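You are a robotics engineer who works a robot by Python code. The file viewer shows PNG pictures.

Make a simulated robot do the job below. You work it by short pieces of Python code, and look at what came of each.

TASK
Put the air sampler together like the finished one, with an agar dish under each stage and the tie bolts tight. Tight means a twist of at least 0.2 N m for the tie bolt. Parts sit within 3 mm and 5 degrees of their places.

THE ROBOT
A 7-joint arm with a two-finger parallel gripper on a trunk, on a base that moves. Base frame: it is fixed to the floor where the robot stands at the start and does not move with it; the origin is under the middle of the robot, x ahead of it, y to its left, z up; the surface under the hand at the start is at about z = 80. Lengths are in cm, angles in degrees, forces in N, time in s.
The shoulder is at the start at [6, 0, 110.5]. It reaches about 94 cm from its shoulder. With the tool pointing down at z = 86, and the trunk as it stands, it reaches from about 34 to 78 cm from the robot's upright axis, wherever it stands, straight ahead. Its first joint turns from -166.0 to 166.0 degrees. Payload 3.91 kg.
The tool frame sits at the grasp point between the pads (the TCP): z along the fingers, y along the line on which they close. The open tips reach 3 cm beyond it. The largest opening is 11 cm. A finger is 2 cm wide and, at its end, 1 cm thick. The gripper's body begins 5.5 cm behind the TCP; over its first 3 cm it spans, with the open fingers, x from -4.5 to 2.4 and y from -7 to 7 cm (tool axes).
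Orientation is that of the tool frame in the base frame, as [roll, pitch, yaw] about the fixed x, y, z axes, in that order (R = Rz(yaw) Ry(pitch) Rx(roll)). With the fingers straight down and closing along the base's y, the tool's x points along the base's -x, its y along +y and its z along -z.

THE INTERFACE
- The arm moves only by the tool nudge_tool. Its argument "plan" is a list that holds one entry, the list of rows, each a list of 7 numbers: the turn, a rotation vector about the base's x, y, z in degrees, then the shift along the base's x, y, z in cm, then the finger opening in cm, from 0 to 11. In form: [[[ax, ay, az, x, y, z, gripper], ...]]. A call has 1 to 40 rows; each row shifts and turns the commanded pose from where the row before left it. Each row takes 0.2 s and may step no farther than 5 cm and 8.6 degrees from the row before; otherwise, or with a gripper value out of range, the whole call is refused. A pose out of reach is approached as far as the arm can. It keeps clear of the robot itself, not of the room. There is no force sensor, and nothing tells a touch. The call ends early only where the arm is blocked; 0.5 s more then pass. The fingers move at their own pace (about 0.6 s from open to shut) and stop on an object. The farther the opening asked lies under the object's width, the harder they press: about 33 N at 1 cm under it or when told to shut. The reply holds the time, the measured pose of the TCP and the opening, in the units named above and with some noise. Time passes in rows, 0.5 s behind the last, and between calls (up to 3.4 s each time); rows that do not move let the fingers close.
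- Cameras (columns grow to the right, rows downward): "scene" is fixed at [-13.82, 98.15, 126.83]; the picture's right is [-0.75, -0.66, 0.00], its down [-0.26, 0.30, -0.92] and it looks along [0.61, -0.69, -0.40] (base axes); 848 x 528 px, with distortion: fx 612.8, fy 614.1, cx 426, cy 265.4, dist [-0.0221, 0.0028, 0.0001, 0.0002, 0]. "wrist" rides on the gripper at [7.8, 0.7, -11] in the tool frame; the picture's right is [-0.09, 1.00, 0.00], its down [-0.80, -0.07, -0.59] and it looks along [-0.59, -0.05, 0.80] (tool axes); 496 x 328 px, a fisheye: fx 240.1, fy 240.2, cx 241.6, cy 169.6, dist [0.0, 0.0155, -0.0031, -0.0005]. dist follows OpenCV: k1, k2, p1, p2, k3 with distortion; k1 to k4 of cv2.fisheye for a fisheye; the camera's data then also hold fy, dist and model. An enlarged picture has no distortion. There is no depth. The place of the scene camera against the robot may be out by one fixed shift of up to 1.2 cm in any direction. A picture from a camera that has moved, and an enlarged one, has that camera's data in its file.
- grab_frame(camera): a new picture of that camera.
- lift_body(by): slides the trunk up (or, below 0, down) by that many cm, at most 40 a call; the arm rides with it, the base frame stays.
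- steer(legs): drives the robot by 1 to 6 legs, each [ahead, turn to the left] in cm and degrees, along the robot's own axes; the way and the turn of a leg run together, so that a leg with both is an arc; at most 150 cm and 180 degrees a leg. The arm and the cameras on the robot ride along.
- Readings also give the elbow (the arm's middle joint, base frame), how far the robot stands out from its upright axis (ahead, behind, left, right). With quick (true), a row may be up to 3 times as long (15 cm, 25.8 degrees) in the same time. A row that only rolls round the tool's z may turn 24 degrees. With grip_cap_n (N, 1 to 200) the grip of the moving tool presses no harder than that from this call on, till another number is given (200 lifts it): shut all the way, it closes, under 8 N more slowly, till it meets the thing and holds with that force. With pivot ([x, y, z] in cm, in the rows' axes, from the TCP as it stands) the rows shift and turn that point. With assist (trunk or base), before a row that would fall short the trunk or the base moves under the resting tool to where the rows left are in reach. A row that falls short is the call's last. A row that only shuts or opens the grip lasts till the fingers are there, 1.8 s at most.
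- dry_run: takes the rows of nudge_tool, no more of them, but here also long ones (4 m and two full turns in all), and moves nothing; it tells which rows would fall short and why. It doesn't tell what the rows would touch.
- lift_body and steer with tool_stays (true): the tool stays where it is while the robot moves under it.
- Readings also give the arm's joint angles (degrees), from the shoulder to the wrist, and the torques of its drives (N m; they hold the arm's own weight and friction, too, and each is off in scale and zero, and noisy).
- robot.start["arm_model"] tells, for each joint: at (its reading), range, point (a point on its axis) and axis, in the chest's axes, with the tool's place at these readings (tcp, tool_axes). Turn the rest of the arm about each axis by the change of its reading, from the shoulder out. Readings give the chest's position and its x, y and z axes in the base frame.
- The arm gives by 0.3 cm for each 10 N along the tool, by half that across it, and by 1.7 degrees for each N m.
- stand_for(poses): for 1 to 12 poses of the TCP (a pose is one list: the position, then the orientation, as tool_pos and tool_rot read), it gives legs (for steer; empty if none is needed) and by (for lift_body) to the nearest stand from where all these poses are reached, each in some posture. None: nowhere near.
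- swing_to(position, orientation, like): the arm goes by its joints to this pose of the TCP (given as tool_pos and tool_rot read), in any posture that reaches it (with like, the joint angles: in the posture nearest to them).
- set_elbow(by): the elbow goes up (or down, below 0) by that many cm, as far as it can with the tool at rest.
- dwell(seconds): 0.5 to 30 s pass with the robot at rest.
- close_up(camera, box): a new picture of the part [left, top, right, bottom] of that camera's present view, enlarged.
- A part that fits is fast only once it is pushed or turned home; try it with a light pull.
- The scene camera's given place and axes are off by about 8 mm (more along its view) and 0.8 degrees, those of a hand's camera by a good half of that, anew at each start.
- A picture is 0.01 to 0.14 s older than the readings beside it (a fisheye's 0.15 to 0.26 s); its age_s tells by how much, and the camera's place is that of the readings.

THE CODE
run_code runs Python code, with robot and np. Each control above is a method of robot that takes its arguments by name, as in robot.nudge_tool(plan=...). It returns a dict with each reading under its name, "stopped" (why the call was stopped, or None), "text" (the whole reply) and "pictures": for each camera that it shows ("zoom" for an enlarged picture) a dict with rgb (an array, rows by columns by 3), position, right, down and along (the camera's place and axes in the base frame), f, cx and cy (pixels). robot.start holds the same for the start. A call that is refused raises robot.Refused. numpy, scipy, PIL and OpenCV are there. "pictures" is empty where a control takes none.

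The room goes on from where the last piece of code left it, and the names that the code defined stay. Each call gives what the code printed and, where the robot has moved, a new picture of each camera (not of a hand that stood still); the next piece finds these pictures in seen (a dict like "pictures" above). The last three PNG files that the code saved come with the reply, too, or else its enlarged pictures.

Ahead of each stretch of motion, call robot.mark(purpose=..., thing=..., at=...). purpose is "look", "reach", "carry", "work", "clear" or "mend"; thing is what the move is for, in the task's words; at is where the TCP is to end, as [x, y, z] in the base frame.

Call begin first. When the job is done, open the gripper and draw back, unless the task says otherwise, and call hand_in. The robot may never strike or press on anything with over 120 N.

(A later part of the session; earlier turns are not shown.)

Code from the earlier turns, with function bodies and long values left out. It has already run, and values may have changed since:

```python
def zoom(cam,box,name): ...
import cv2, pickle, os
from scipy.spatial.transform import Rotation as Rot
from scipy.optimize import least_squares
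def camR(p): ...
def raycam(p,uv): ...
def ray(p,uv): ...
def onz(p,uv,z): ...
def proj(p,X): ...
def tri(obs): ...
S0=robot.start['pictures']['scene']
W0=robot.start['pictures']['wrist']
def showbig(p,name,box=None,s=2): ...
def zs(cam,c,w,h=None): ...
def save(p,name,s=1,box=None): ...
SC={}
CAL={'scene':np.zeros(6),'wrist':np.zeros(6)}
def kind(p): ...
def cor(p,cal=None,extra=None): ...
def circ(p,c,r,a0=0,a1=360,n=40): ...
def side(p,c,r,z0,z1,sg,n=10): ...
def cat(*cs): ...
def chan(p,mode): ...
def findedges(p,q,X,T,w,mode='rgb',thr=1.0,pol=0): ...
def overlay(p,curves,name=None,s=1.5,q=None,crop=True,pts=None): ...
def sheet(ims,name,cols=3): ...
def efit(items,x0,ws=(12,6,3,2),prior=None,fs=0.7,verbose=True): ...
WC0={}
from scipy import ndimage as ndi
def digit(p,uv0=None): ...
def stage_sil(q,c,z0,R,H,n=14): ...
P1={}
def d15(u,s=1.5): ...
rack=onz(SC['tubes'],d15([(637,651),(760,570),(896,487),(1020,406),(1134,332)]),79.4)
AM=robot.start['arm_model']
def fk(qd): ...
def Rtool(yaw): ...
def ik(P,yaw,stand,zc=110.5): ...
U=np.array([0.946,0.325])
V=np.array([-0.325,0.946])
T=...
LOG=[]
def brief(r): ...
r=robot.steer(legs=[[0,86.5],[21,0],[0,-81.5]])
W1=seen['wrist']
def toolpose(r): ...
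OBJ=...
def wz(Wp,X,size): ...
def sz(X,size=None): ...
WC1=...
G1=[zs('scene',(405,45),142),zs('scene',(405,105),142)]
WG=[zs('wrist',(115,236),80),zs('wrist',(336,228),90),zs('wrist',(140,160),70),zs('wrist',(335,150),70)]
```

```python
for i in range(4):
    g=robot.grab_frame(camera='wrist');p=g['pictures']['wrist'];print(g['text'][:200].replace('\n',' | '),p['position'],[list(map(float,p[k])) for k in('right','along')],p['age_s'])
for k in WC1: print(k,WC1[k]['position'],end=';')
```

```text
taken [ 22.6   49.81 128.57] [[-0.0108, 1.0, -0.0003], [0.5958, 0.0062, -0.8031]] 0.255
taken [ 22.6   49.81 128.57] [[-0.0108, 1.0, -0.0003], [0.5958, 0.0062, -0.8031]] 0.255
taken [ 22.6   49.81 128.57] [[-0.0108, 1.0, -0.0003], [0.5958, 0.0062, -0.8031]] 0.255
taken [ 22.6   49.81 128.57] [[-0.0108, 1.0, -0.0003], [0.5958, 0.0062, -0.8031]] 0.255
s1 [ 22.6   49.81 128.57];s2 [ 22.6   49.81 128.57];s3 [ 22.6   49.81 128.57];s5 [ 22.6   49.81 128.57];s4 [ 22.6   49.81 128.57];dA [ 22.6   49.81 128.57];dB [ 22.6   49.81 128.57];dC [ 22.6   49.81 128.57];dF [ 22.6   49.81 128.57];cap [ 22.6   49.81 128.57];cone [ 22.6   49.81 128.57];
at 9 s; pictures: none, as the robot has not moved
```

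```python
def blob(p,uv,r,thr=None):
    im=p['rgb'].astype(float); g=im[...,1]-0.6*im[...,0]
    x,y=map(int,uv); sub=g[max(y-r,0):y+r+1,max(x-r,0):x+r+1]
    ring=np.r_[sub[0],sub[-1],sub[:,0],sub[:,-1]]
    t=(np.median(ring)+np.percentile(sub,5))/2
    m=ndi.binary_fill_holes(ndi.binary_closing(sub<t,iterations=2)); lab,n=ndi.label(m)
    k=np.argmax(np.bincount(lab.ravel())[1:])+1
    ys,xs=np.nonzero(lab==k); h=cv2.convexHull(np.c_[xs,ys].astype(np.int32)); M=cv2.moments(h)
    return np.array([M['m10']/M['m00']+max(x-r,0),M['m01']/M['m00']+max(y-r,0)])
# screws ordered from tool +y to -y
scr0=[blob(SC['grip'],d15(u),16) for u in [(614,42),(695,38),(881,27),(952,24)]]
scr1=[blob(G1[0],u,22) for u in [(378,257),(456,252),(630,240),(696,235)]]
scrw=[(WG[1],blob(WG[1],(380,209),52)),(WG[1],blob(WG[1],(60,227),50)),(WG[0],blob(WG[0],(413,214),48)),(WG[0],blob(WG[0],(140,229),48))]
print(scr0,scr1,[s[1] for s in scrw])
MOUNT_T=np.array([7.78,0.68,-11.0])
MOUNT_R=Rot.from_matrix(np.stack([toolpose(robot.start)[1].T@camR(W0),toolpose(r)[1].T@camR(W1)])).mean().as_matrix()
print(MOUNT_R.T)
def elev(q,c): d=q['position']-np.array(c); return np.degrees(np.arctan2(d[2],np.hypot(d[0],d[1])))
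def stage_sil(q,c,z0,R=3.5,H=2.0,n=14,far=None):
    if far is None: far=elev(q,[c[0],c[1],z0+H])>47
    parts=[circ(q,[c[0],c[1],z0],R,-70,70,2*n)]
    if far: parts.append(circ(q,[c[0],c[1],z0+H],R,95,265,2*n))
    else: parts+=[side(q,c,R,z0+0.3,z0+H-0.3,1,4),side(q,c,R,z0+0.3,z0+H-0.3,-1,4),circ(q,[c[0],c[1],z0+H],R,95,125,n//2),circ(q,[c[0],c[1],z0+H],R,-125,-95,n//2)]
    return cat(*parts)
def agar(q,c,z,R=2.6,n=40): return circ(q,[c[0],c[1],z],R,0,360*(n-1)/n,n)
def yel_center(p):
    im=p['rgb'].astype(float); m=(im[...,0]-im[...,2])>28
    lab,n=ndi.label(m); c0=np.array(m.shape)/2; best=None
    for i in range(1,n+1):
        mm=lab==i
        if mm.sum()<500: continue
        c=np.array(ndi.center_of_mass(mm));d=np.linalg.norm(c-c0)
        if best is None or d<best[0]: best=(d,c[::-1])
    return best[1]
# per-picture initial fits give observed 'centre' pixels
OBS=[]
for view,dic in (('S',SC),(0,WC0),(1,WC1)):
    for k,p in dic.items():
        q=cor(p)
        if k in ('s1','s2','s3','s4','s5','s6','s4bad'):
            if view==0 and k=='s4': continue
            c=P1[k] if view=='S' else onz(q,digit(p)[0],80.5)[0]
            far=elev(q,[c[0],c[1],80.5])>47
            x=efit([(p,lambda x:(q,)+stage_sil(q,x[:2],78.5,x[2],2*x[2]/3.5,far=far),'chroma')],[c[0],c[1],3.5],ws=(16,8,4,3),verbose=False)
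            OBS.append((view,k,p,far,efit.E[0]));print(view,k,x,efit.E[0][2].sum(),efit.sol.cost.round(1))
        elif k[0]=='d' and not(view=='S' and k=='dD'):
            c=onz(q,yel_center(p),79.2)[0]
            x=efit([(p,lambda x:(q,)+agar(q,x[:2],79.2,x[2]),'yellow')],[c[0],c[1],2.6],ws=(10,6,4,3),verbose=False)
            print(view,k,x,efit.sol.cost.round(1));OBS.append((view,k,p,None,efit.E[0]))
```

```text
[array([408.706,  28.856]), array([462.833,  25.494]), array([586.434,  18.588]), array([634.125,  15.961])] [array([377.456, 257.607]), array([455.532, 252.035]), array([629.642, 239.638]), array([695.225, 234.881])] [array([379.274, 209.14 ]), array([ 60.134, 227.035]), array([412.874, 214.306]), array([140.099, 229.646])]
[[-0.086  0.996 -0.001]
 [-0.801 -0.07  -0.595]
 [-0.593 -0.05   0.804]]
S s1 [26.255 60.146  3.531] 50 4.9
S s2 [34.843 44.621  3.513] 50 4.1
S s3 [47.494 47.722  3.514] 50 2.6
S s5 [56.701 61.972  3.519] 50 3.1
S s6 [53.796 73.028  3.529] 50 4.0
S s4bad [72.906 73.465  3.516] 50 4.9
S s4 [49.376  2.351  3.472] 50 3.3
S dA [37.053 23.031  2.563] 1.7
S dB [40.955 13.244  2.563] 2.2
S dC [ 56.186 -11.902   2.541] 1.4
S dF [59.089 52.693  2.574] 3.6
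0 s1 [25.13  60.811  3.591] 56 2.5
0 s2 [33.897 44.707  3.609] 56 2.8
0 s3 [46.931 47.704  3.603] 50 1.2
0 s5 [56.359 62.234  3.585] 50 4.9
0 s6 [53.345 73.606  3.584] 50 2.0
0 dA [36.358 22.023  2.599] 9.5
0 dB [40.424 11.611  2.533] 14.4
0 dC [ 56.463 -15.539   2.339] 14.1
0 dD [67.815 24.665  2.423] 16.7
0 dE [59.971 14.011  2.447] 16.3
1 s1 [25.798 60.014  3.515] 54 21.6
1 s2 [34.43  43.628  3.628] 56 5.0
1 s3 [47.554 46.512  3.628] 56 1.1
1 s5 [57.178 61.053  3.613] 56 0.6
1 s4 [49.143 -1.162  3.613] 50 3.9
1 dA [36.702 20.684  2.502] 17.6
1 dB [40.754 11.327  2.322] 5.9
1 dC [ 56.343 -16.783   2.671] 2.8
1 dF [59.992 51.245  2.464] 16.4
at 9 s; pictures: none, as the robot has not moved
```

```python
VIEWS={0:dict(W=W0,r=robot.start),1:dict(W=W1,r=r)}
def viewtool(W):
    "tool pose implied by the wrist picture's camera data"
    R=camR(W);Uu,_,Vt=np.linalg.svd(R);Rt=Uu@Vt@MOUNT_R.T
    return W['position']-Rt@MOUNT_T,Rt
def applyx(t,R,W,e):
    dR=Rot.from_rotvec(np.radians(e[:3])).as_matrix()
    return W['position']+e[3:]+dR@(t-W['position']),dR@R
def agarfar(q,c,z,R=2.6,n=24): return circ(q,[c[0],c[1],z],R,100,260,n)
SOBS=[(v,k,p,far) for v,k,p,far,E in OBS if k[0]=='s']
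SCREW=[(0,SC['grip'],scr0),(1,G1[0],scr1)]
TIPS=[(WG[2],(339,122),(1,-5.49,3)),(WG[2],(389,263),(-1,-5.49,3)),(WG[3],(118,103),(1,5.49,3)),(WG[3],(100,256),(-1,5.49,3))]
STG=['s1','s2','s3','s4','s5','s6','s4bad']
def unpack(x):
    d=dict(cal={'scene':x[0:6],'wrist':x[6:12]},zt=x[12],R=x[13],H=x[14],scr=x[15:19],xy={k:x[19+2*i:21+2*i] for i,k in enumerate(STG)})
    d['ex']={v:x[33+6*i:39+6*i] for i,v in enumerate(VIEWS)}
    return d
def camof(d,v,p): return cor(p,d['cal'],None if v=='S' else d['ex'][v])
def toolof(d,v):
    W=VIEWS[v]['W'];return applyx(*viewtool(W),W,d['ex'][v])
def ba_res(x,EE):
    d=unpack(x);out=[]
    for (v,k,p,far),(e,nr,ok) in zip(SOBS,EE):
        q=camof(d,v,p);X,_=stage_sil(q,d['xy'][k],d['zt'],d['R'],d['H'],far=far)
        rr=(((proj(q,X)-e)*nr).sum(1))[ok]
        out.append(np.sign(rr)*np.sqrt(np.log1p(rr**2))/1.0 if ba_res.rob else rr/1.5)
    sx,szz,y1,y2=d['scr'];Sx=np.array([[sx,y1,szz],[sx,y2,szz],[sx,-y2,szz],[sx,-y1,szz]])
    for v,p,uv in SCREW:
        t,R=toolof(d,v);out.append(((proj(camof(d,'S',p),t+Sx@R.T)-np.array(uv))/0.8).ravel())
    t,R=toolof(d,1)
    for (p,uv),X in zip(scrw,Sx): out.append((proj(camof(d,1,p),t+R@X)[0]-uv)/4)
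    for p,uv,X in TIPS: out.append((proj(camof(d,1,p),t+R@np.array(X))[0]-uv)/4)
    out+=[x[0:3]/0.6,x[3:6]/0.9,x[6:9]/0.35,x[9:12]/0.35,[(sx-2.4)/0.15]]
    for v in VIEWS:
        e=d['ex'][v];out+=[e[:3]/0.1,e[3:]/0.08]
        t,R=toolof(d,v);tm,Rm=toolpose(VIEWS[v]['r']);out+=[(t-tm)/0.08,np.degrees(Rot.from_matrix(R@Rm.T).as_rotvec())/0.1]
    ba_res.parts=out
    return np.concatenate(out)
x=np.r_[np.zeros(12),78.6,3.5,2.0,2.4,-6.8,5.2,2.9,np.concatenate([P1[k][:2] for k in STG]),np.zeros(12)]
EE=[E for v,k,p,far,E in OBS if k[0]=='s']
ba_res.rob=False
x=least_squares(ba_res,x,args=(EE,)).x
def ba_refine(x,n=2,w=3):
    for it in range(n):
        d=unpack(x);EE=[]
        for v,k,p,far in SOBS:
            q=camof(d,v,p);EE.append(findedges(p,q,*stage_sil(q,d['xy'][k],d['zt'],d['R'],d['H'],far=far),w,'chroma'))
        ba_res.rob=True
        s=least_squares(ba_res,x,args=(EE,),max_nfev=15);x=s.x
    ba_res(x,EE);sd=np.sqrt(np.diag(np.linalg.inv(s.jac.T@s.jac)))
    return x,sd
x,sd=ba_refine(x);BX=x
d=unpack(x);print(d);print(sd)
print([round(float(np.sqrt(np.mean(np.square(o)))),2) for o in ba_res.parts])
```

```text
{'cal': {'scene': array([ 0.566,  0.904,  0.219, -0.253, -0.353,  0.503]), 'wrist': array([ 0.088,  0.036,  0.048,  0.49 , -0.307,  0.378])}, 'zt': np.float64(80.50907584011239), 'R': np.float64(3.434706429123084), 'H': np.float64(1.9541995237677114), 'scr': array([ 2.282, -6.261,  4.553,  2.499]), 'xy': {'s1': array([25.305, 59.903]), 's2': array([33.58 , 44.492]), 's3': array([46.009, 47.286]), 's4': array([47.671,  2.128]), 's5': array([55.082, 61.112]), 's6': array([52.272, 71.99 ]), 's4bad': array([70.988, 72.064])}, 'ex': {0: array([ 0.079, -0.08 , -0.251,  0.05 ,  0.056,  0.09 ]), 1: array([ 0.002,  0.088,  0.23 , -0.095, -0.021, -0.021])}}
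[0.016 0.106 0.046 0.161 0.118 0.231 0.054 0.078 0.089 0.022 0.028 0.06  0.183 0.012 0.01  0.043 0.058 0.023 0.016 0.071 0.091 0.069 0.051 0.102
 0.064 0.126 0.14  0.137 0.106 0.138 0.137 0.196 0.154 0.044 0.051 0.05  0.048 0.056 0.041 0.045 0.051 0.05  0.048 0.055 0.041]
[0.45, 0.34, 0.25, 0.29, 0.39, 0.41, 0.33, 0.37, 0.4, 0.2, 0.59, 0.43, 0.65, 0.7, 0.32, 0.35, 0.57, 0.42, 0.68, 0.42, 0.32, 0.11, 0.25, 0.72, 0.75, 0.72, 1.14, 1.05, 0.43, 0.18, 1.14, 0.79, 1.59, 0.84, 0.73, 1.85, 1.42, 0.72, 0.27, 1.7]
at 9 s; pictures: none, as the robot has not moved
```

```python
CAL.update(d['cal']);ZT=d['zt']
for k in ('dA','dB','dC','dF'):
    p=SC[k];q=cor(p);c=onz(q,yel_center(p),ZT+0.7)[0]
    xx=efit([(p,lambda x:(q,)+agar(q,x[:2],ZT+0.7,x[2]),'yellow')],[c[0],c[1],2.5],ws=(10,6,4,3),verbose=False);print(k,xx);OBJ[k]=[xx[0],xx[1],ZT+0.7]
for k in STG: OBJ[k]=[*d['xy'][k],ZT+2]
pst=[tri([(cor(SC['base']),d15(a)),(cor(WC0['base'],extra=d['ex'][0]),np.array(b)-[496,496])]) for a,b in [((404,184),(810,914)),((670,321),(864,665)),((849,165),(574,772))]]
print(pst);pc=np.mean([p[0] for p in pst],0);print(pc,[(np.degrees(np.arctan2(*(p[0]-pc)[1::-1])),np.linalg.norm(p[0]-pc)) for p in pst])
OBJ['base']=[pc[0],pc[1],pc[2]-2]
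CMD=dict(p=np.array([30.36,49.86,117.56]),yaw=185.55,g=11.0)
def rows_for(wps,v=4.2,w=8.0,rad=4.0,end_slow=0.0,acc=1.6,start=None):
    "wps: (x,y,z,yaw,grip); corners are rounded, speed eases in and out"
    st=start or CMD
    P=[np.r_[st['p'],st['yaw'],st['g']]]+[np.array(a,float) for a in wps]
    pts_=[P[0]]
    for i in range(1,len(P)-1):
        a,b,c=P[i-1],P[i],P[i+1];la=np.linalg.norm((b-a)[:3]);lc=np.linalg.norm((c-b)[:3])
        rr=rad[i-1] if isinstance(rad,(list,tuple)) else rad
        A=b+(a-b)*min(rr/max(la,1e-6),0.5);C=b+(c-b)*min(rr/max(lc,1e-6),0.5)
        for t in np.linspace(0,1,12): pts_.append((1-t)**2*A+2*t*(1-t)*b+t*t*C)
    pts_.append(P[-1]);Q=np.array(pts_);dQ=np.diff(Q,axis=0)
    ds=np.maximum(np.maximum(np.linalg.norm(dQ[:,:3],axis=1),abs(dQ[:,3])*v/w),1e-6)
    s=np.r_[0,np.cumsum(ds)];L=s[-1]
    sg=np.linspace(0,L,2001);sm=(sg[1:]+sg[:-1])/2
    vv=np.minimum(v,np.minimum(np.sqrt(2*acc*sm),np.sqrt(2*acc*(L-sm))))
    if end_slow: vv=np.minimum(vv,np.maximum(0.6,0.6+(L-sm-end_slow)*0.8))
    tg=np.r_[0,np.cumsum(np.diff(sg)/vv)];n=max(int(np.ceil(tg[-1])),1)
    sk=np.interp(np.linspace(0,tg[-1],n+1),tg,sg)
    K=np.stack([np.interp(sk,s,Q[:,j]) for j in range(5)],1);K[-1]=Q[-1];dK=np.diff(K,axis=0)
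    return [[0,0,float(a[3]),float(a[0]),float(a[1]),float(a[2]),float(np.clip(k[4],0,11))] for a,k in zip(dK,K[1:])]
OFFS=[]
def run(rows,**kw):
    global r
    for i in range(0,len(rows),40):
        ch=rows[i:i+40]
        r=robot.nudge_tool(plan=[ch],**kw)
        a=np.array(ch);CMD['p']=CMD['p']+a[:,3:6].sum(0);CMD['yaw']+=a[:,2].sum();CMD['g']=ch[-1][6]
        brief(r)
        e=np.array(r['tool_pos'])-CMD['p'];ey=(r['tool_rot'][2]-CMD['yaw']+180)%360-180
        OFFS.append(np.r_[e,ey]);print('  cmd',CMD['p'],round(CMD['yaw'],2),'meas-cmd',e,round(ey,2),'rows',len(ch))
        if r['stopped']: print(r['text']);break
    return r
def go(wps,kw={},**k): return run(rows_for(wps,**k),**kw)
def dry(rows): print(robot.dry_run(plan=[rows])['text'])
dry(rows_for([(37,28,107,197,9),(OBJ['dA'][0],OBJ['dA'][1],88,199,7.5),(OBJ['dA'][0],OBJ['dA'][1],83.5,199,7.5)]))
```

```text
dA [35.614 23.074  2.526]
dB [39.404 13.234  2.533]
dC [ 54.394 -12.395   2.529]
dF [57.4   51.943  2.525]
[(array([55.047, 28.503, 89.416]), [0.03467588601418515, 0.03467588601419305]), (array([46.675, 30.339, 89.453]), [0.042974929437314416, 0.04297492943730498]), (array([49.351, 22.173, 89.413]), [0.017373482993671235, 0.017373482993681827])]
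[50.357 27.005 89.428] [(np.float64(17.719288850445675), np.float64(4.922554557259532)), (np.float64(137.84171155184734), np.float64(4.967976554563873)), (np.float64(-101.76316464163943), np.float64(4.936249639207698))]
every row is in reach
at 9 s; pictures: scene, wrist
```

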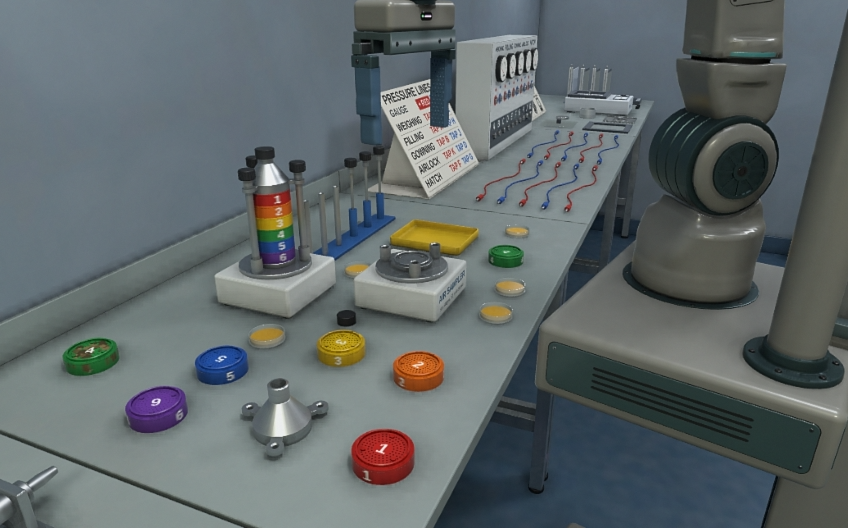

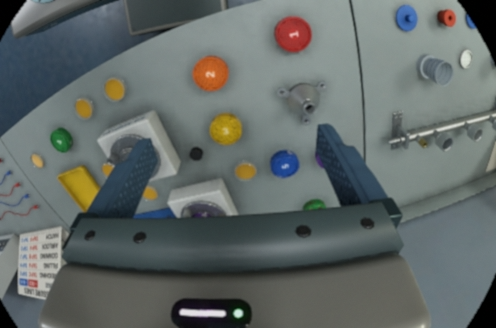

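```python
robot.mark(purpose='reach',thing='agar dish',at=[35.6,23.1,83.7])
r=go([(36,27,106,198,11)])
```

```text
stopped None t 10.9 pos [36.14, 27.0, 105.85] rot [180.0, 0.1, -162.1] gap 10.98 q [-25.7, -2.5, -19.9, 137.9, -1.2, 44.5, -5.6] tau [0.22, -7.67, 0.09, -6.8, 0.06, 0.05, -0.06] chest [1.24, 20.78, 110.41] base [1.23, 20.17, 5.7]
  cmd [ 36.  27. 106.] 198.0 meas-cmd [ 0.14  0.   -0.15] -0.1 rows 9
at 11 s; pictures: scene, wrist
```

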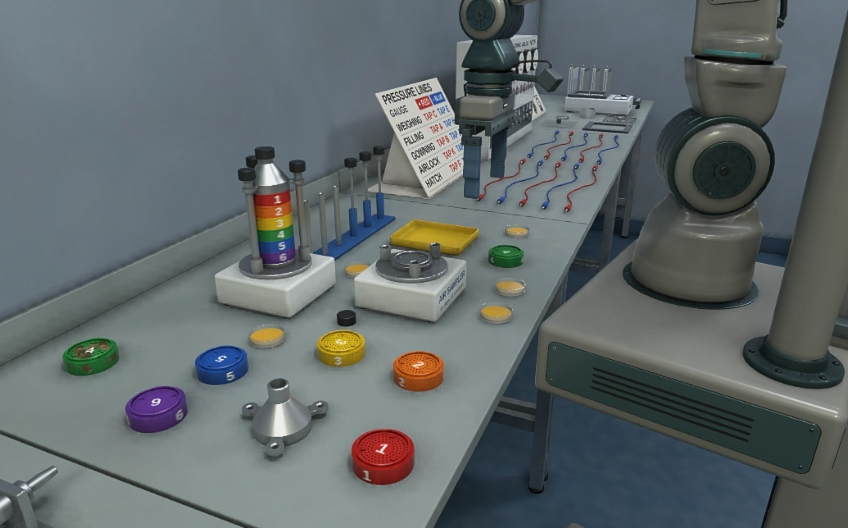

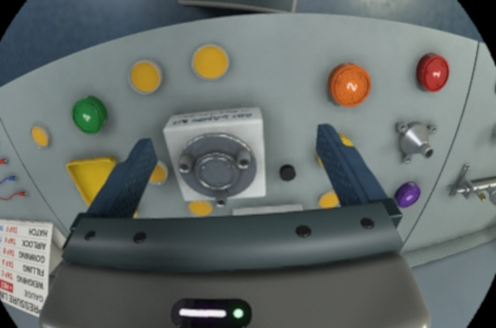

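```python
W2=seen['wrist'];VIEWS[2]=dict(W=W2,r=r)
OBJ['cap']=list(onz(cor(S0),(346,314),ZT+1.4)[0]);OBJ['cone']=list(onz(cor(S0),(282,420),ZT+1.5)[0])
WC2={k:wz(W2,OBJ[k],14 if k in('cone','base') else 9) for k in ('s1','s2','s4','s6','dA','dB','dC','cap','cone','base')}
G2=sz([36,27,108],14)
sheet([WC2[k]['rgb'] for k in ('s1','s2','s4','s6','dA','base')],'a.png');save(G2,'b.png',1.5)
```

```text
at 11 s; pictures: a.png, b.png
```

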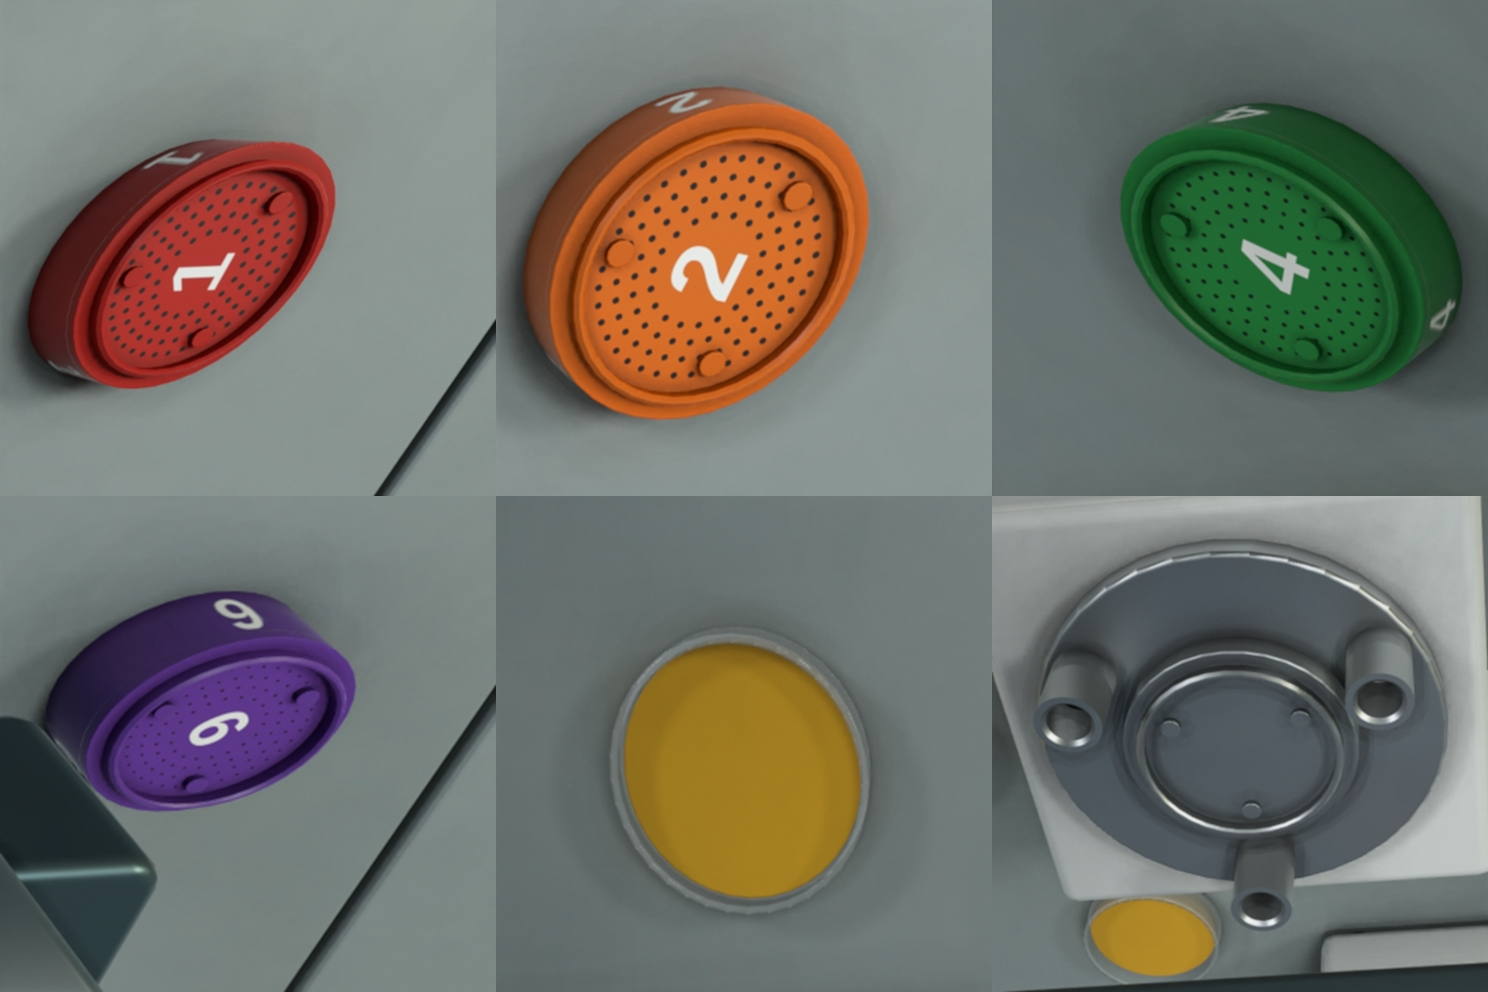

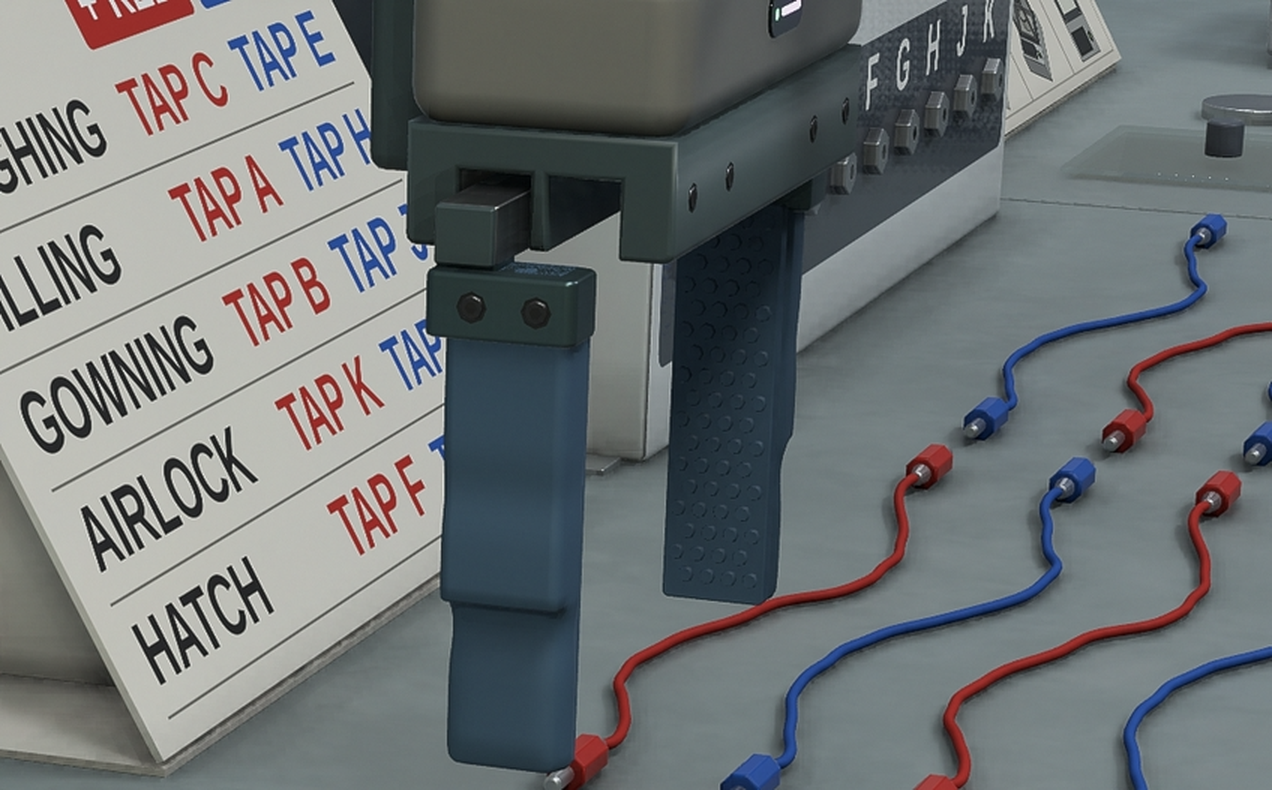

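```python
SCREW.append((2,G2,[d15(u) for u in [(693,197),(729.5,175.5),(813,128),(846,109.5)]]))
EE=[]
d=unpack(np.r_[BX,np.zeros(6)])
for k in ('s1','s2','s4','s6'):
    p=WC2[k];q=cor(p);c=onz(q,digit(p)[0],ZT+2)[0];far=elev(q,c)>47
    xx=efit([(p,lambda x:(q,)+stage_sil(q,x[:2],ZT,x[2],2*x[2]/3.5,far=far),'chroma')],[c[0],c[1],3.45],ws=(16,8,4,3));print(k,xx,d['xy'][k])
    SOBS.append((2,k,p,far));OBS.append((2,k,p,far,efit.E[0]))
EE=[E for v,k,p,far,E in OBS if k[0]=='s']
_old=ba_res
ODO=1.0
def ba_res(x,EE):
    _old.rob=ba_res.rob
    _old(x,EE);out=ba_res.parts
    n=4*len(VIEWS);i=len(out)-n
    s=np.array([ODO,ODO,1]);out[i]=out[i]/[1,1,ODO];out[i+1]=out[i+1]/s;out[i+2]=out[i+2]/s;out[i+3]=out[i+3]/[1,1,ODO]
    return np.concatenate(out)
for ODO in (1.0,10.0):
    ba_res.rob=False
    x=least_squares(ba_res,np.r_[BX,np.zeros(6)],args=(EE,),loss='soft_l1',max_nfev=20).x
    x,sd=ba_refine(x);d=unpack(x);print(ODO,d);print(sd[:19])
    print([round(float(np.sqrt(np.mean(np.square(o)))),2) for o in ba_res.parts])
```

```text
fit [(0.23, 48, 50)]
s1 [25.38  59.596  3.414] [25.305 59.903]
fit [(0.19, 56, 56)]
s2 [33.656 44.26   3.419] [33.58  44.492]
fit [(0.17, 54, 56)]
s4 [47.719  2.287  3.394] [47.671  2.128]
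fit [(0.12, 47, 50)]
s6 [52.222 71.724  3.415] [52.272 71.99 ]
1.0 {'cal': {'scene': array([ 0.56 ,  0.848,  0.224, -0.33 , -0.067, -0.003]), 'wrist': array([ 0.083, -0.032,  0.077,  0.515, -0.308,  0.378])}, 'zt': np.float64(80.03311549633258), 'R': np.float64(3.4661144593361266), 'H': np.float64(1.9668590459864388), 'scr': array([ 2.204, -6.208,  4.603,  2.526]), 'xy': {'s1': array([25.368, 60.101]), 's2': array([33.725, 44.561]), 's3': array([46.267, 47.388]), 's4': array([47.964,  1.867]), 's5': array([55.42 , 61.342]), 's6': array([52.582, 72.31 ]), 's4bad': array([71.476, 72.4  ])}, 'ex': {0: array([ 0.087, -0.131, -0.184,  0.062, -0.027,  0.039]), 1: array([ 0.097,  0.084,  0.341, -0.058,  0.012, -0.068]), 2: array([-0.11 , -0.012, -0.056, -0.056,  0.103,  0.09 ])}}
[0.013 0.09  0.04  0.144 0.089 0.184 0.044 0.067 0.076 0.02  0.026 0.059 0.127 0.009 0.008 0.038 0.056 0.019 0.014]
[0.45, 0.35, 0.26, 0.32, 0.42, 0.42, 0.33, 0.37, 0.41, 0.21, 0.57, 0.42, 0.63, 0.69, 0.33, 0.27, 0.62, 0.41, 0.3, 0.41, 0.43, 0.57, 0.57, 0.4, 0.21, 0.17, 0.2, 0.25, 0.69, 0.75, 0.83, 1.13, 1.0, 0.22, 0.19, 1.17, 1.3, 1.39, 0.56, 1.3, 1.55, 2.11, 0.65, 0.73, 2.43, 0.71, 1.07, 0.9, 1.65]
10.0 {'cal': {'scene': array([ 0.561,  0.854,  0.227, -0.35 , -0.06 , -0.06 ]), 'wrist': array([ 0.084,  0.026,  0.012,  0.501, -0.308,  0.366])}, 'zt': np.float64(79.97545700093845), 'R': np.float64(3.471459455472081), 'H': np.float64(1.9705096941671703), 'scr': array([ 2.207, -6.214,  4.601,  2.525]), 'xy': {'s1': array([25.406, 60.091]), 's2': array([33.775, 44.526]), 's3': array([46.336, 47.354]), 's4': array([48.032,  1.762]), 's5': array([55.506, 61.33 ]), 's6': array([52.665, 72.317]), 's4bad': array([71.591, 72.404])}, 'ex': {0: array([ 0.096, -0.119, -0.28 ,  0.112, -0.089,  0.044]), 1: array([ 0.087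,  0.077,  0.249, -0.023,  0.003, -0.063]), 2: array([-0.121, -0.019, -0.149, -0.016,  0.057,  0.08 ])}}
[0.013 0.095 0.042 0.149 0.091 0.195 0.044 0.07  0.079 0.021 0.026 0.06  0.134 0.01  0.009 0.038 0.056 0.02  0.014]
[0.45, 0.35, 0.26, 0.32, 0.42, 0.41, 0.33, 0.35, 0.41, 0.21, 0.58, 0.42, 0.64, 0.69, 0.33, 0.27, 0.62, 0.41, 0.29, 0.41, 0.43, 0.61, 0.54, 0.49, 0.15, 0.22, 0.28, 0.29, 0.74, 0.7, 0.73, 1.29, 1.01, 0.23, 0.15, 1.14, 1.29, 0.9, 0.33, 0.71, 0.67, 1.59, 0.48, 0.64, 1.9, 1.11, 0.72, 1.06, 2.14]
at 11 s; pictures: none, as the robot has not moved
```

```python
BX=x;CAL.update(d['cal']);ZT=d['zt']
def relocate():
    for k in ('dA','dB','dC','dF'):
        p=SC[k];q=cor(p);c=onz(q,yel_center(p),ZT+0.7)[0]
        xx=efit([(p,lambda x:(q,)+agar(q,x[:2],ZT+0.7,x[2]),'yellow')],[c[0],c[1],2.5],ws=(10,6,4,3),verbose=False);print(k,xx);OBJ[k]=[xx[0],xx[1],ZT+0.7]
    for k in STG: OBJ[k]=[*d['xy'][k],ZT+2]
relocate()
p=WC2['dA'];q=cor(p,extra=d['ex'][2]);c=OBJ['dA']
xx=efit([(p,lambda x:(q,)+agar(q,x[:2],ZT+0.7,x[2]),'yellow')],[c[0],c[1],2.5],ws=(10,6,4,3));print(xx)
r=go([(xx[0],xx[1]+0.3,94,198,8.5),(xx[0],xx[1],88,198,7.5)])
```

```text
dA [35.845 22.891  2.552]
dB [39.68  12.956  2.558]
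dC [ 54.835 -12.912   2.554]
dF [57.863 52.058  2.553]
fit [(0.85, 24, 40)]
[36.003 22.692  2.511]
stopped None t 13.0 pos [36.13, 23.0, 87.89] rot [179.9, -0.3, -162.2] gap 7.53 q [-4.1, 27.3, -7.1, 145.3, 22.6, 8.6, -36.8] tau [-0.23, -14.11, -0.78, -2.32, -0.04, 0.13, -0.02] chest [1.25, 20.77, 110.41] base [1.22, 20.17, 5.7]
  cmd [36.003 22.692 88.   ] 198.0 meas-cmd [ 0.127  0.308 -0.11 ] -0.2 rows 7
at 13 s; pictures: scene, wrist
```

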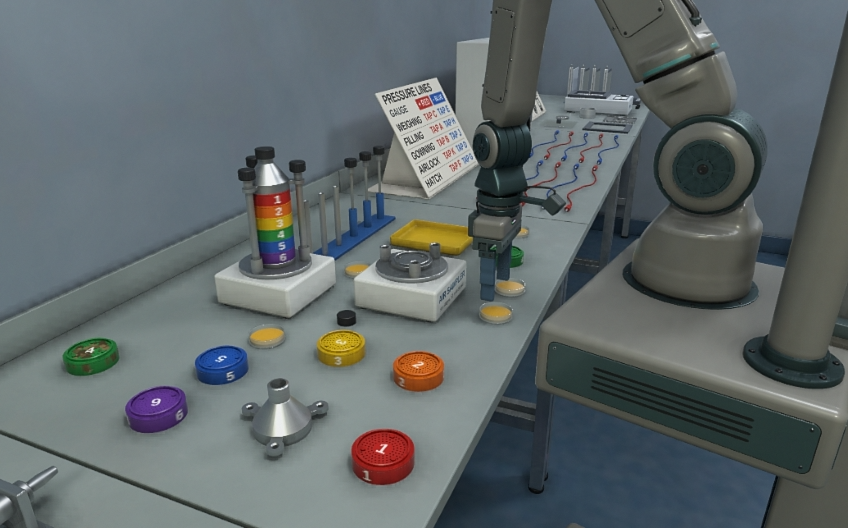

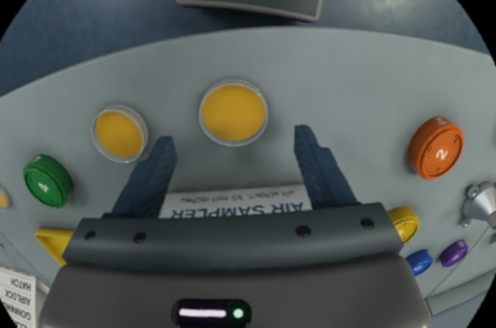

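```python
W3=seen['wrist'];VIEWS[3]=dict(W=W3,r=r);print(viewtool(W3)[0],Rot.from_matrix(viewtool(W3)[1]).as_euler('xyz',degrees=True))
WC3={k:wz(W3,OBJ[k],s) for k,s in (('s2',8),('s4',8),('dA',6.5),('dB',6.5))}
G3=sz([36,23,88],15);G3b=sz([36,23,83])
sheet([WC3[k]['rgb'] for k in WC3],'a.png',2);save(G3,'b.png',1.5);save(G3b,'c.png',1.5)
print(WC3['dA']['position'],W3['position'])
```

```text
[36.061 22.927 87.975] [-179.992   -0.479 -162.306]
[28.53 21.24 99.04] [28.53 21.24 99.04]
at 13 s; pictures: a.png, b.png, c.png
```

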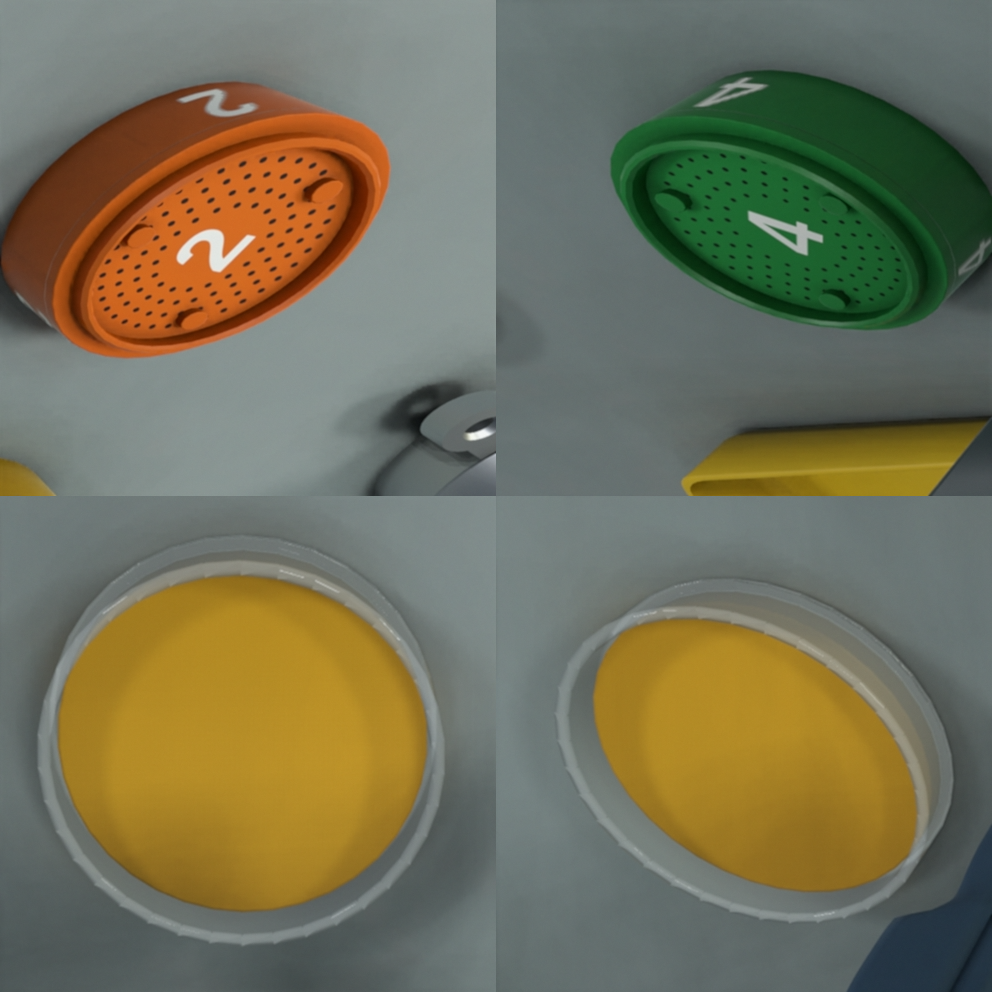

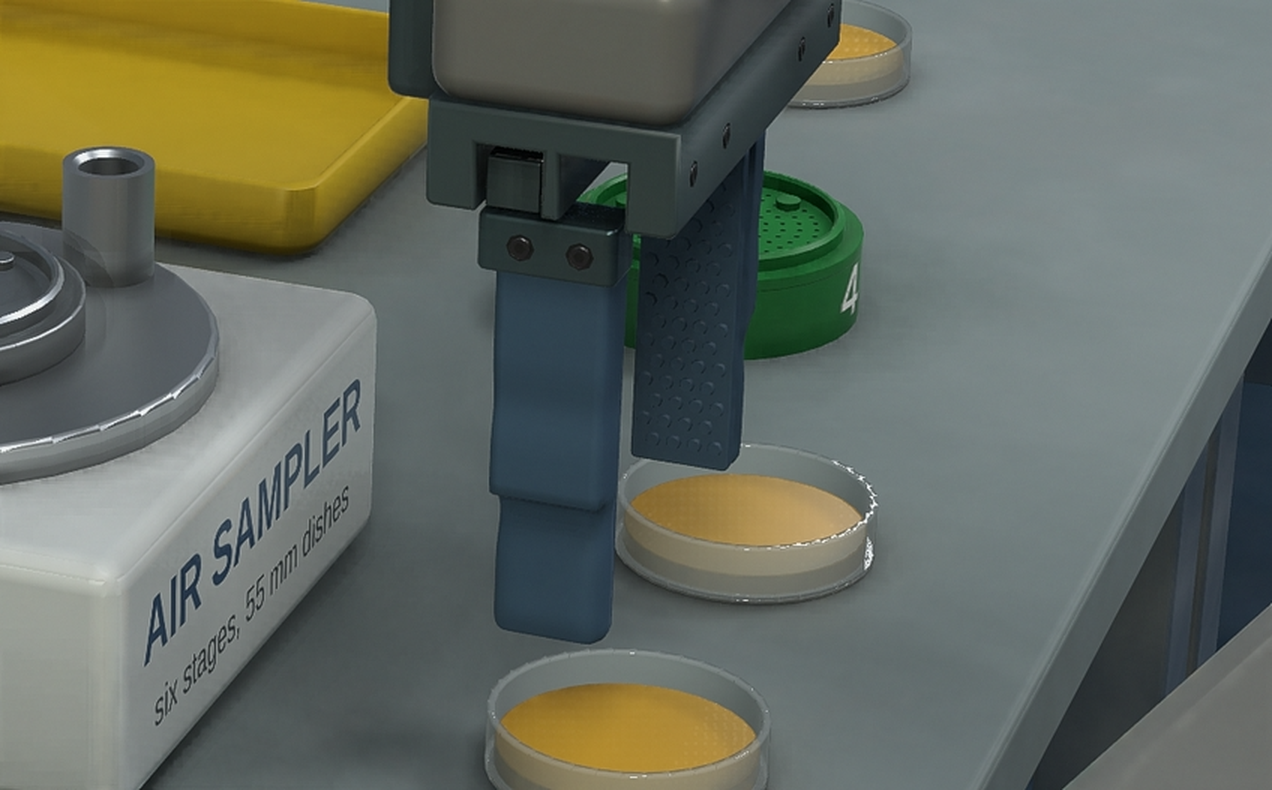

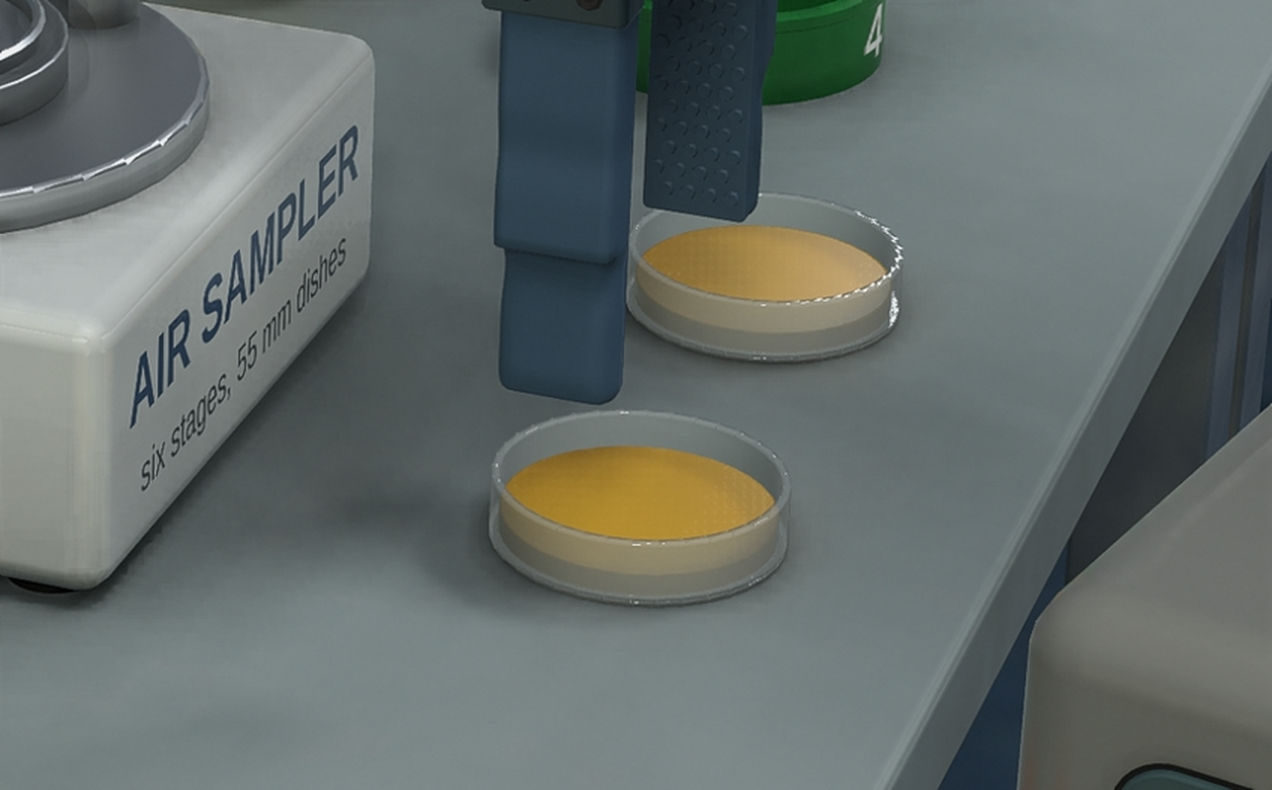

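```python
SCREW.append((3,G3,[d15(u) for u in [(693.5,174),(726,136),(801.5,48.5),(830.5,15.5)]]))
STIP=[(0,SC['grip'],d15((754,641)),(-1,-5.49,3)),(0,SC['grip'],d15((866,652)),(1,-5.49,3)),(1,G1[1],(574,916-527),(-1,-5.49,3)),(1,G1[1],(661,925-527),(1,-5.49,3)),
(2,G2,d15((663,593)),(-1,-5.49,3)),(2,G2,d15((766,604)),(1,-5.49,3)),(3,G3,d15((631,455)),(-1,-3.76,3)),(3,G3,d15((728,470)),(1,-3.76,3))]
for k in ('s2','s4'):
    p=WC3[k];q=cor(p);c=onz(q,digit(p)[0],ZT+2)[0];far=False
    xx=efit([(p,lambda x:(q,)+stage_sil(q,x[:2],ZT,x[2],2*x[2]/3.5,far=far),'chroma')],[c[0],c[1],3.45],ws=(16,8,4,3));print(k,xx,d['xy'][k])
    SOBS.append((3,k,p,far));OBS.append((3,k,p,far,efit.E[0]))
def ba_res(x,EE):
    d=unpack(x);out=[]
    for (v,k,p,far),(e,nr,ok) in zip(SOBS,EE):
        q=camof(d,v,p);X,_=stage_sil(q,d['xy'][k],d['zt'],d['R'],d['H'],far=far)
        rr=(((proj(q,X)-e)*nr).sum(1))[ok]
        out.append(np.sign(rr)*np.sqrt(np.log1p(rr**2))/1.0 if ba_res.rob else rr/1.5)
    sx,szz,y1,y2=d['scr'];Sx=np.array([[sx,y1,szz],[sx,y2,szz],[sx,-y2,szz],[sx,-y1,szz]])
    for v,p,uv in SCREW:
        t,R=toolof(d,v);out.append(((proj(camof(d,'S',p),t+Sx@R.T)-np.array(uv))/0.8).ravel())
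    for v,p,uv,X in STIP:
        t,R=toolof(d,v);out.append((proj(camof(d,'S',p),t+R@np.array(X))[0]-uv)/1.5)
    t,R=toolof(d,1)
    for (p,uv),X in zip(scrw,Sx): out.append((proj(camof(d,1,p),t+R@X)[0]-uv)/4)
    for p,uv,X in TIPS: out.append((proj(camof(d,1,p),t+R@np.array(X))[0]-uv)/4)
    out+=[x[0:3]/0.6,x[3:6]/0.9,x[6:9]/0.35,x[9:12]/0.35,[(sx-2.3)/0.3]]
    for v in VIEWS:
        e=d['ex'][v];out+=[e[:3]/0.15,e[3:]/0.08]
        t,R=toolof(d,v);tm,Rm=toolpose(VIEWS[v]['r']);out+=[(t-tm)/0.08,np.degrees(Rot.from_matrix(R@Rm.T).as_rotvec())/0.15]
    ba_res.parts=out
    return np.concatenate(out)
EE=[E for v,k,p,far,E in OBS if k[0]=='s']
ba_res.rob=False
x=least_squares(ba_res,np.r_[BX,np.zeros(6)],args=(EE,),loss='soft_l1',max_nfev=20).x
x,sd=ba_refine(x);d=unpack(x);print(d);print(sd[:19])
print([round(float(np.sqrt(np.mean(np.square(o)))),2) for o in ba_res.parts])
BX=x;CAL.update(d['cal']);ZT=d['zt'];relocate()
for v in VIEWS:
    t,R=toolof(d,v);print(v,t,Rot.from_matrix(R).as_euler('xyz',degrees=True),VIEWS[v]['r']['tool_pos'],VIEWS[v]['r']['tool_rot'])
```

```text
fit [(0.31, 42, 50)]
s2 [33.52  44.519  3.451] [33.775 44.526]
fit [(0.24, 39, 50)]
s4 [47.934  1.852  3.464] [48.032  1.762]
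{'cal': {'scene': array([ 0.556,  0.784,  0.2  , -0.225, -0.141,  0.021]), 'wrist': array([ 0.033,  0.01 ,  0.041,  0.512, -0.275,  0.314])}, 'zt': np.float64(80.14493734653928), 'R': np.float64(3.4613156029486154), 'H': np.float64(1.9646897632299418), 'scr': array([ 2.216, -6.306,  4.589,  2.52 ]), 'xy': {'s1': array([25.323, 60.089]), 's2': array([33.685, 44.582]), 's3': array([46.206, 47.418]), 's4': array([47.955,  1.959]), 's5': array([55.333, 61.365]), 's6': array([52.488, 72.316]), 's4bad': array([71.361, 72.428])}, 'ex': {0: array([ 0.095, -0.087, -0.179,  0.061,  0.002, -0.001]), 1: array([ 0.08 ,  0.115,  0.354, -0.092,  0.02 , -0.104]), 2: array([-0.138,  0.016, -0.048, -0.068,  0.157,  0.077]), 3: array([ 0.239, -0.13 , -0.023,  0.08 , -0.073,  0.041])}}
[0.013 0.08  0.036 0.131 0.041 0.135 0.056 0.063 0.066 0.019 0.022 0.026 0.053 0.006 0.007 0.018 0.019 0.015 0.012]
[0.46, 0.35, 0.26, 0.32, 0.42, 0.41, 0.33, 0.37, 0.4, 0.2, 0.57, 0.42, 0.64, 0.68, 0.32, 0.28, 0.62, 0.42, 0.28, 0.4, 0.43, 0.55, 0.47, 0.53, 0.66, 0.62, 0.96, 0.61, 1.0, 1.47, 1.08, 0.97, 0.89, 0.43, 0.99, 0.45, 0.48, 0.56, 0.57, 1.29, 0.66, 1.5, 1.12, 0.94, 0.17, 0.09, 1.09, 0.28, 0.85, 0.44, 1.36, 0.99, 1.46, 1.01, 0.99, 1.66, 0.57, 1.35, 0.78, 1.15, 1.05, 0.83, 1.34, 0.59]
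dA [35.773 23.017  2.544]
dB [39.608 13.118  2.55 ]
dC [ 54.748 -12.648   2.546]
dF [57.692 52.125  2.545]
0 [ 31.796  26.256 117.485] [-179.981    0.043  179.76 ] [31.71, 26.34, 117.63] [-179.9, 0.0, 180.0]
1 [ 30.305  49.955 117.458] [ 179.994   -0.062 -174.086] [30.34, 49.87, 117.56] [-179.9, 0.0, -174.5]
2 [ 36.071  26.995 105.933] [-179.881   -0.038 -162.338] [36.14, 27.0, 105.85] [180.0, 0.1, -162.1]
3 [36.167 22.897 88.041] [ 179.82    -0.282 -162.327] [36.13, 23.0, 87.89] [179.9, -0.3, -162.2]
at 13 s; pictures: none, as the robot has not moved
```

```python
def dish_curves(q,c,z0,R,H,za,Ra):
    return [circ(q,[c[0],c[1],z0+za],Ra,105,255,24),circ(q,[c[0],c[1],z0+H],R,110,250,24),circ(q,[c[0],c[1],z0+0.03],R,-65,65,24)]
items=[];cams=[(SC['dA'],cor(SC['dA'])),(WC3['dA'],camof(d,3,WC3['dA'])),(WC2['dA'],camof(d,2,WC2['dA']))]
for p,q in cams[:2]:
    for j,m in enumerate(('yellow','gray','gray')):
        items.append((p,(lambda x,q=q,j=j:(q,)+dish_curves(q,x[:2],x[2],*x[3:7])[j]),m))
xx=efit(items,[35.85,22.95,80.1,2.73,1.25,0.65,2.55],ws=(6,4,3,2));print(xx)
sheet([overlay(p,dish_curves(q,xx[:2],xx[2],*xx[3:7]),s=(3,1.5,1.5)[i],q=q) for i,(p,q) in enumerate(cams)],'a.png',2)
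DISH=xx
# base: triangulate posts and bumps
camsB=[cor(SC['base']),camof(d,0,WC0['base']),camof(d,2,WC2['base'])]
sheet([cv2.resize(WC0['base']['rgb'],None,fx=2,fy=2,interpolation=cv2.INTER_CUBIC),cv2.resize(WC2['base']['rgb'],None,fx=2,fy=2,interpolation=cv2.INTER_CUBIC)],'b.png',2)
```

```text
fit [(0.11, 24, 24), (0.32, 16, 24), (0.13, 24, 24), (0.22, 24, 24), (0.53, 20, 24), (0.6, 19, 24)]
[35.947 22.775 80.065  2.711  1.29   0.64   2.534]
at 13 s; pictures: a.png, b.png
```

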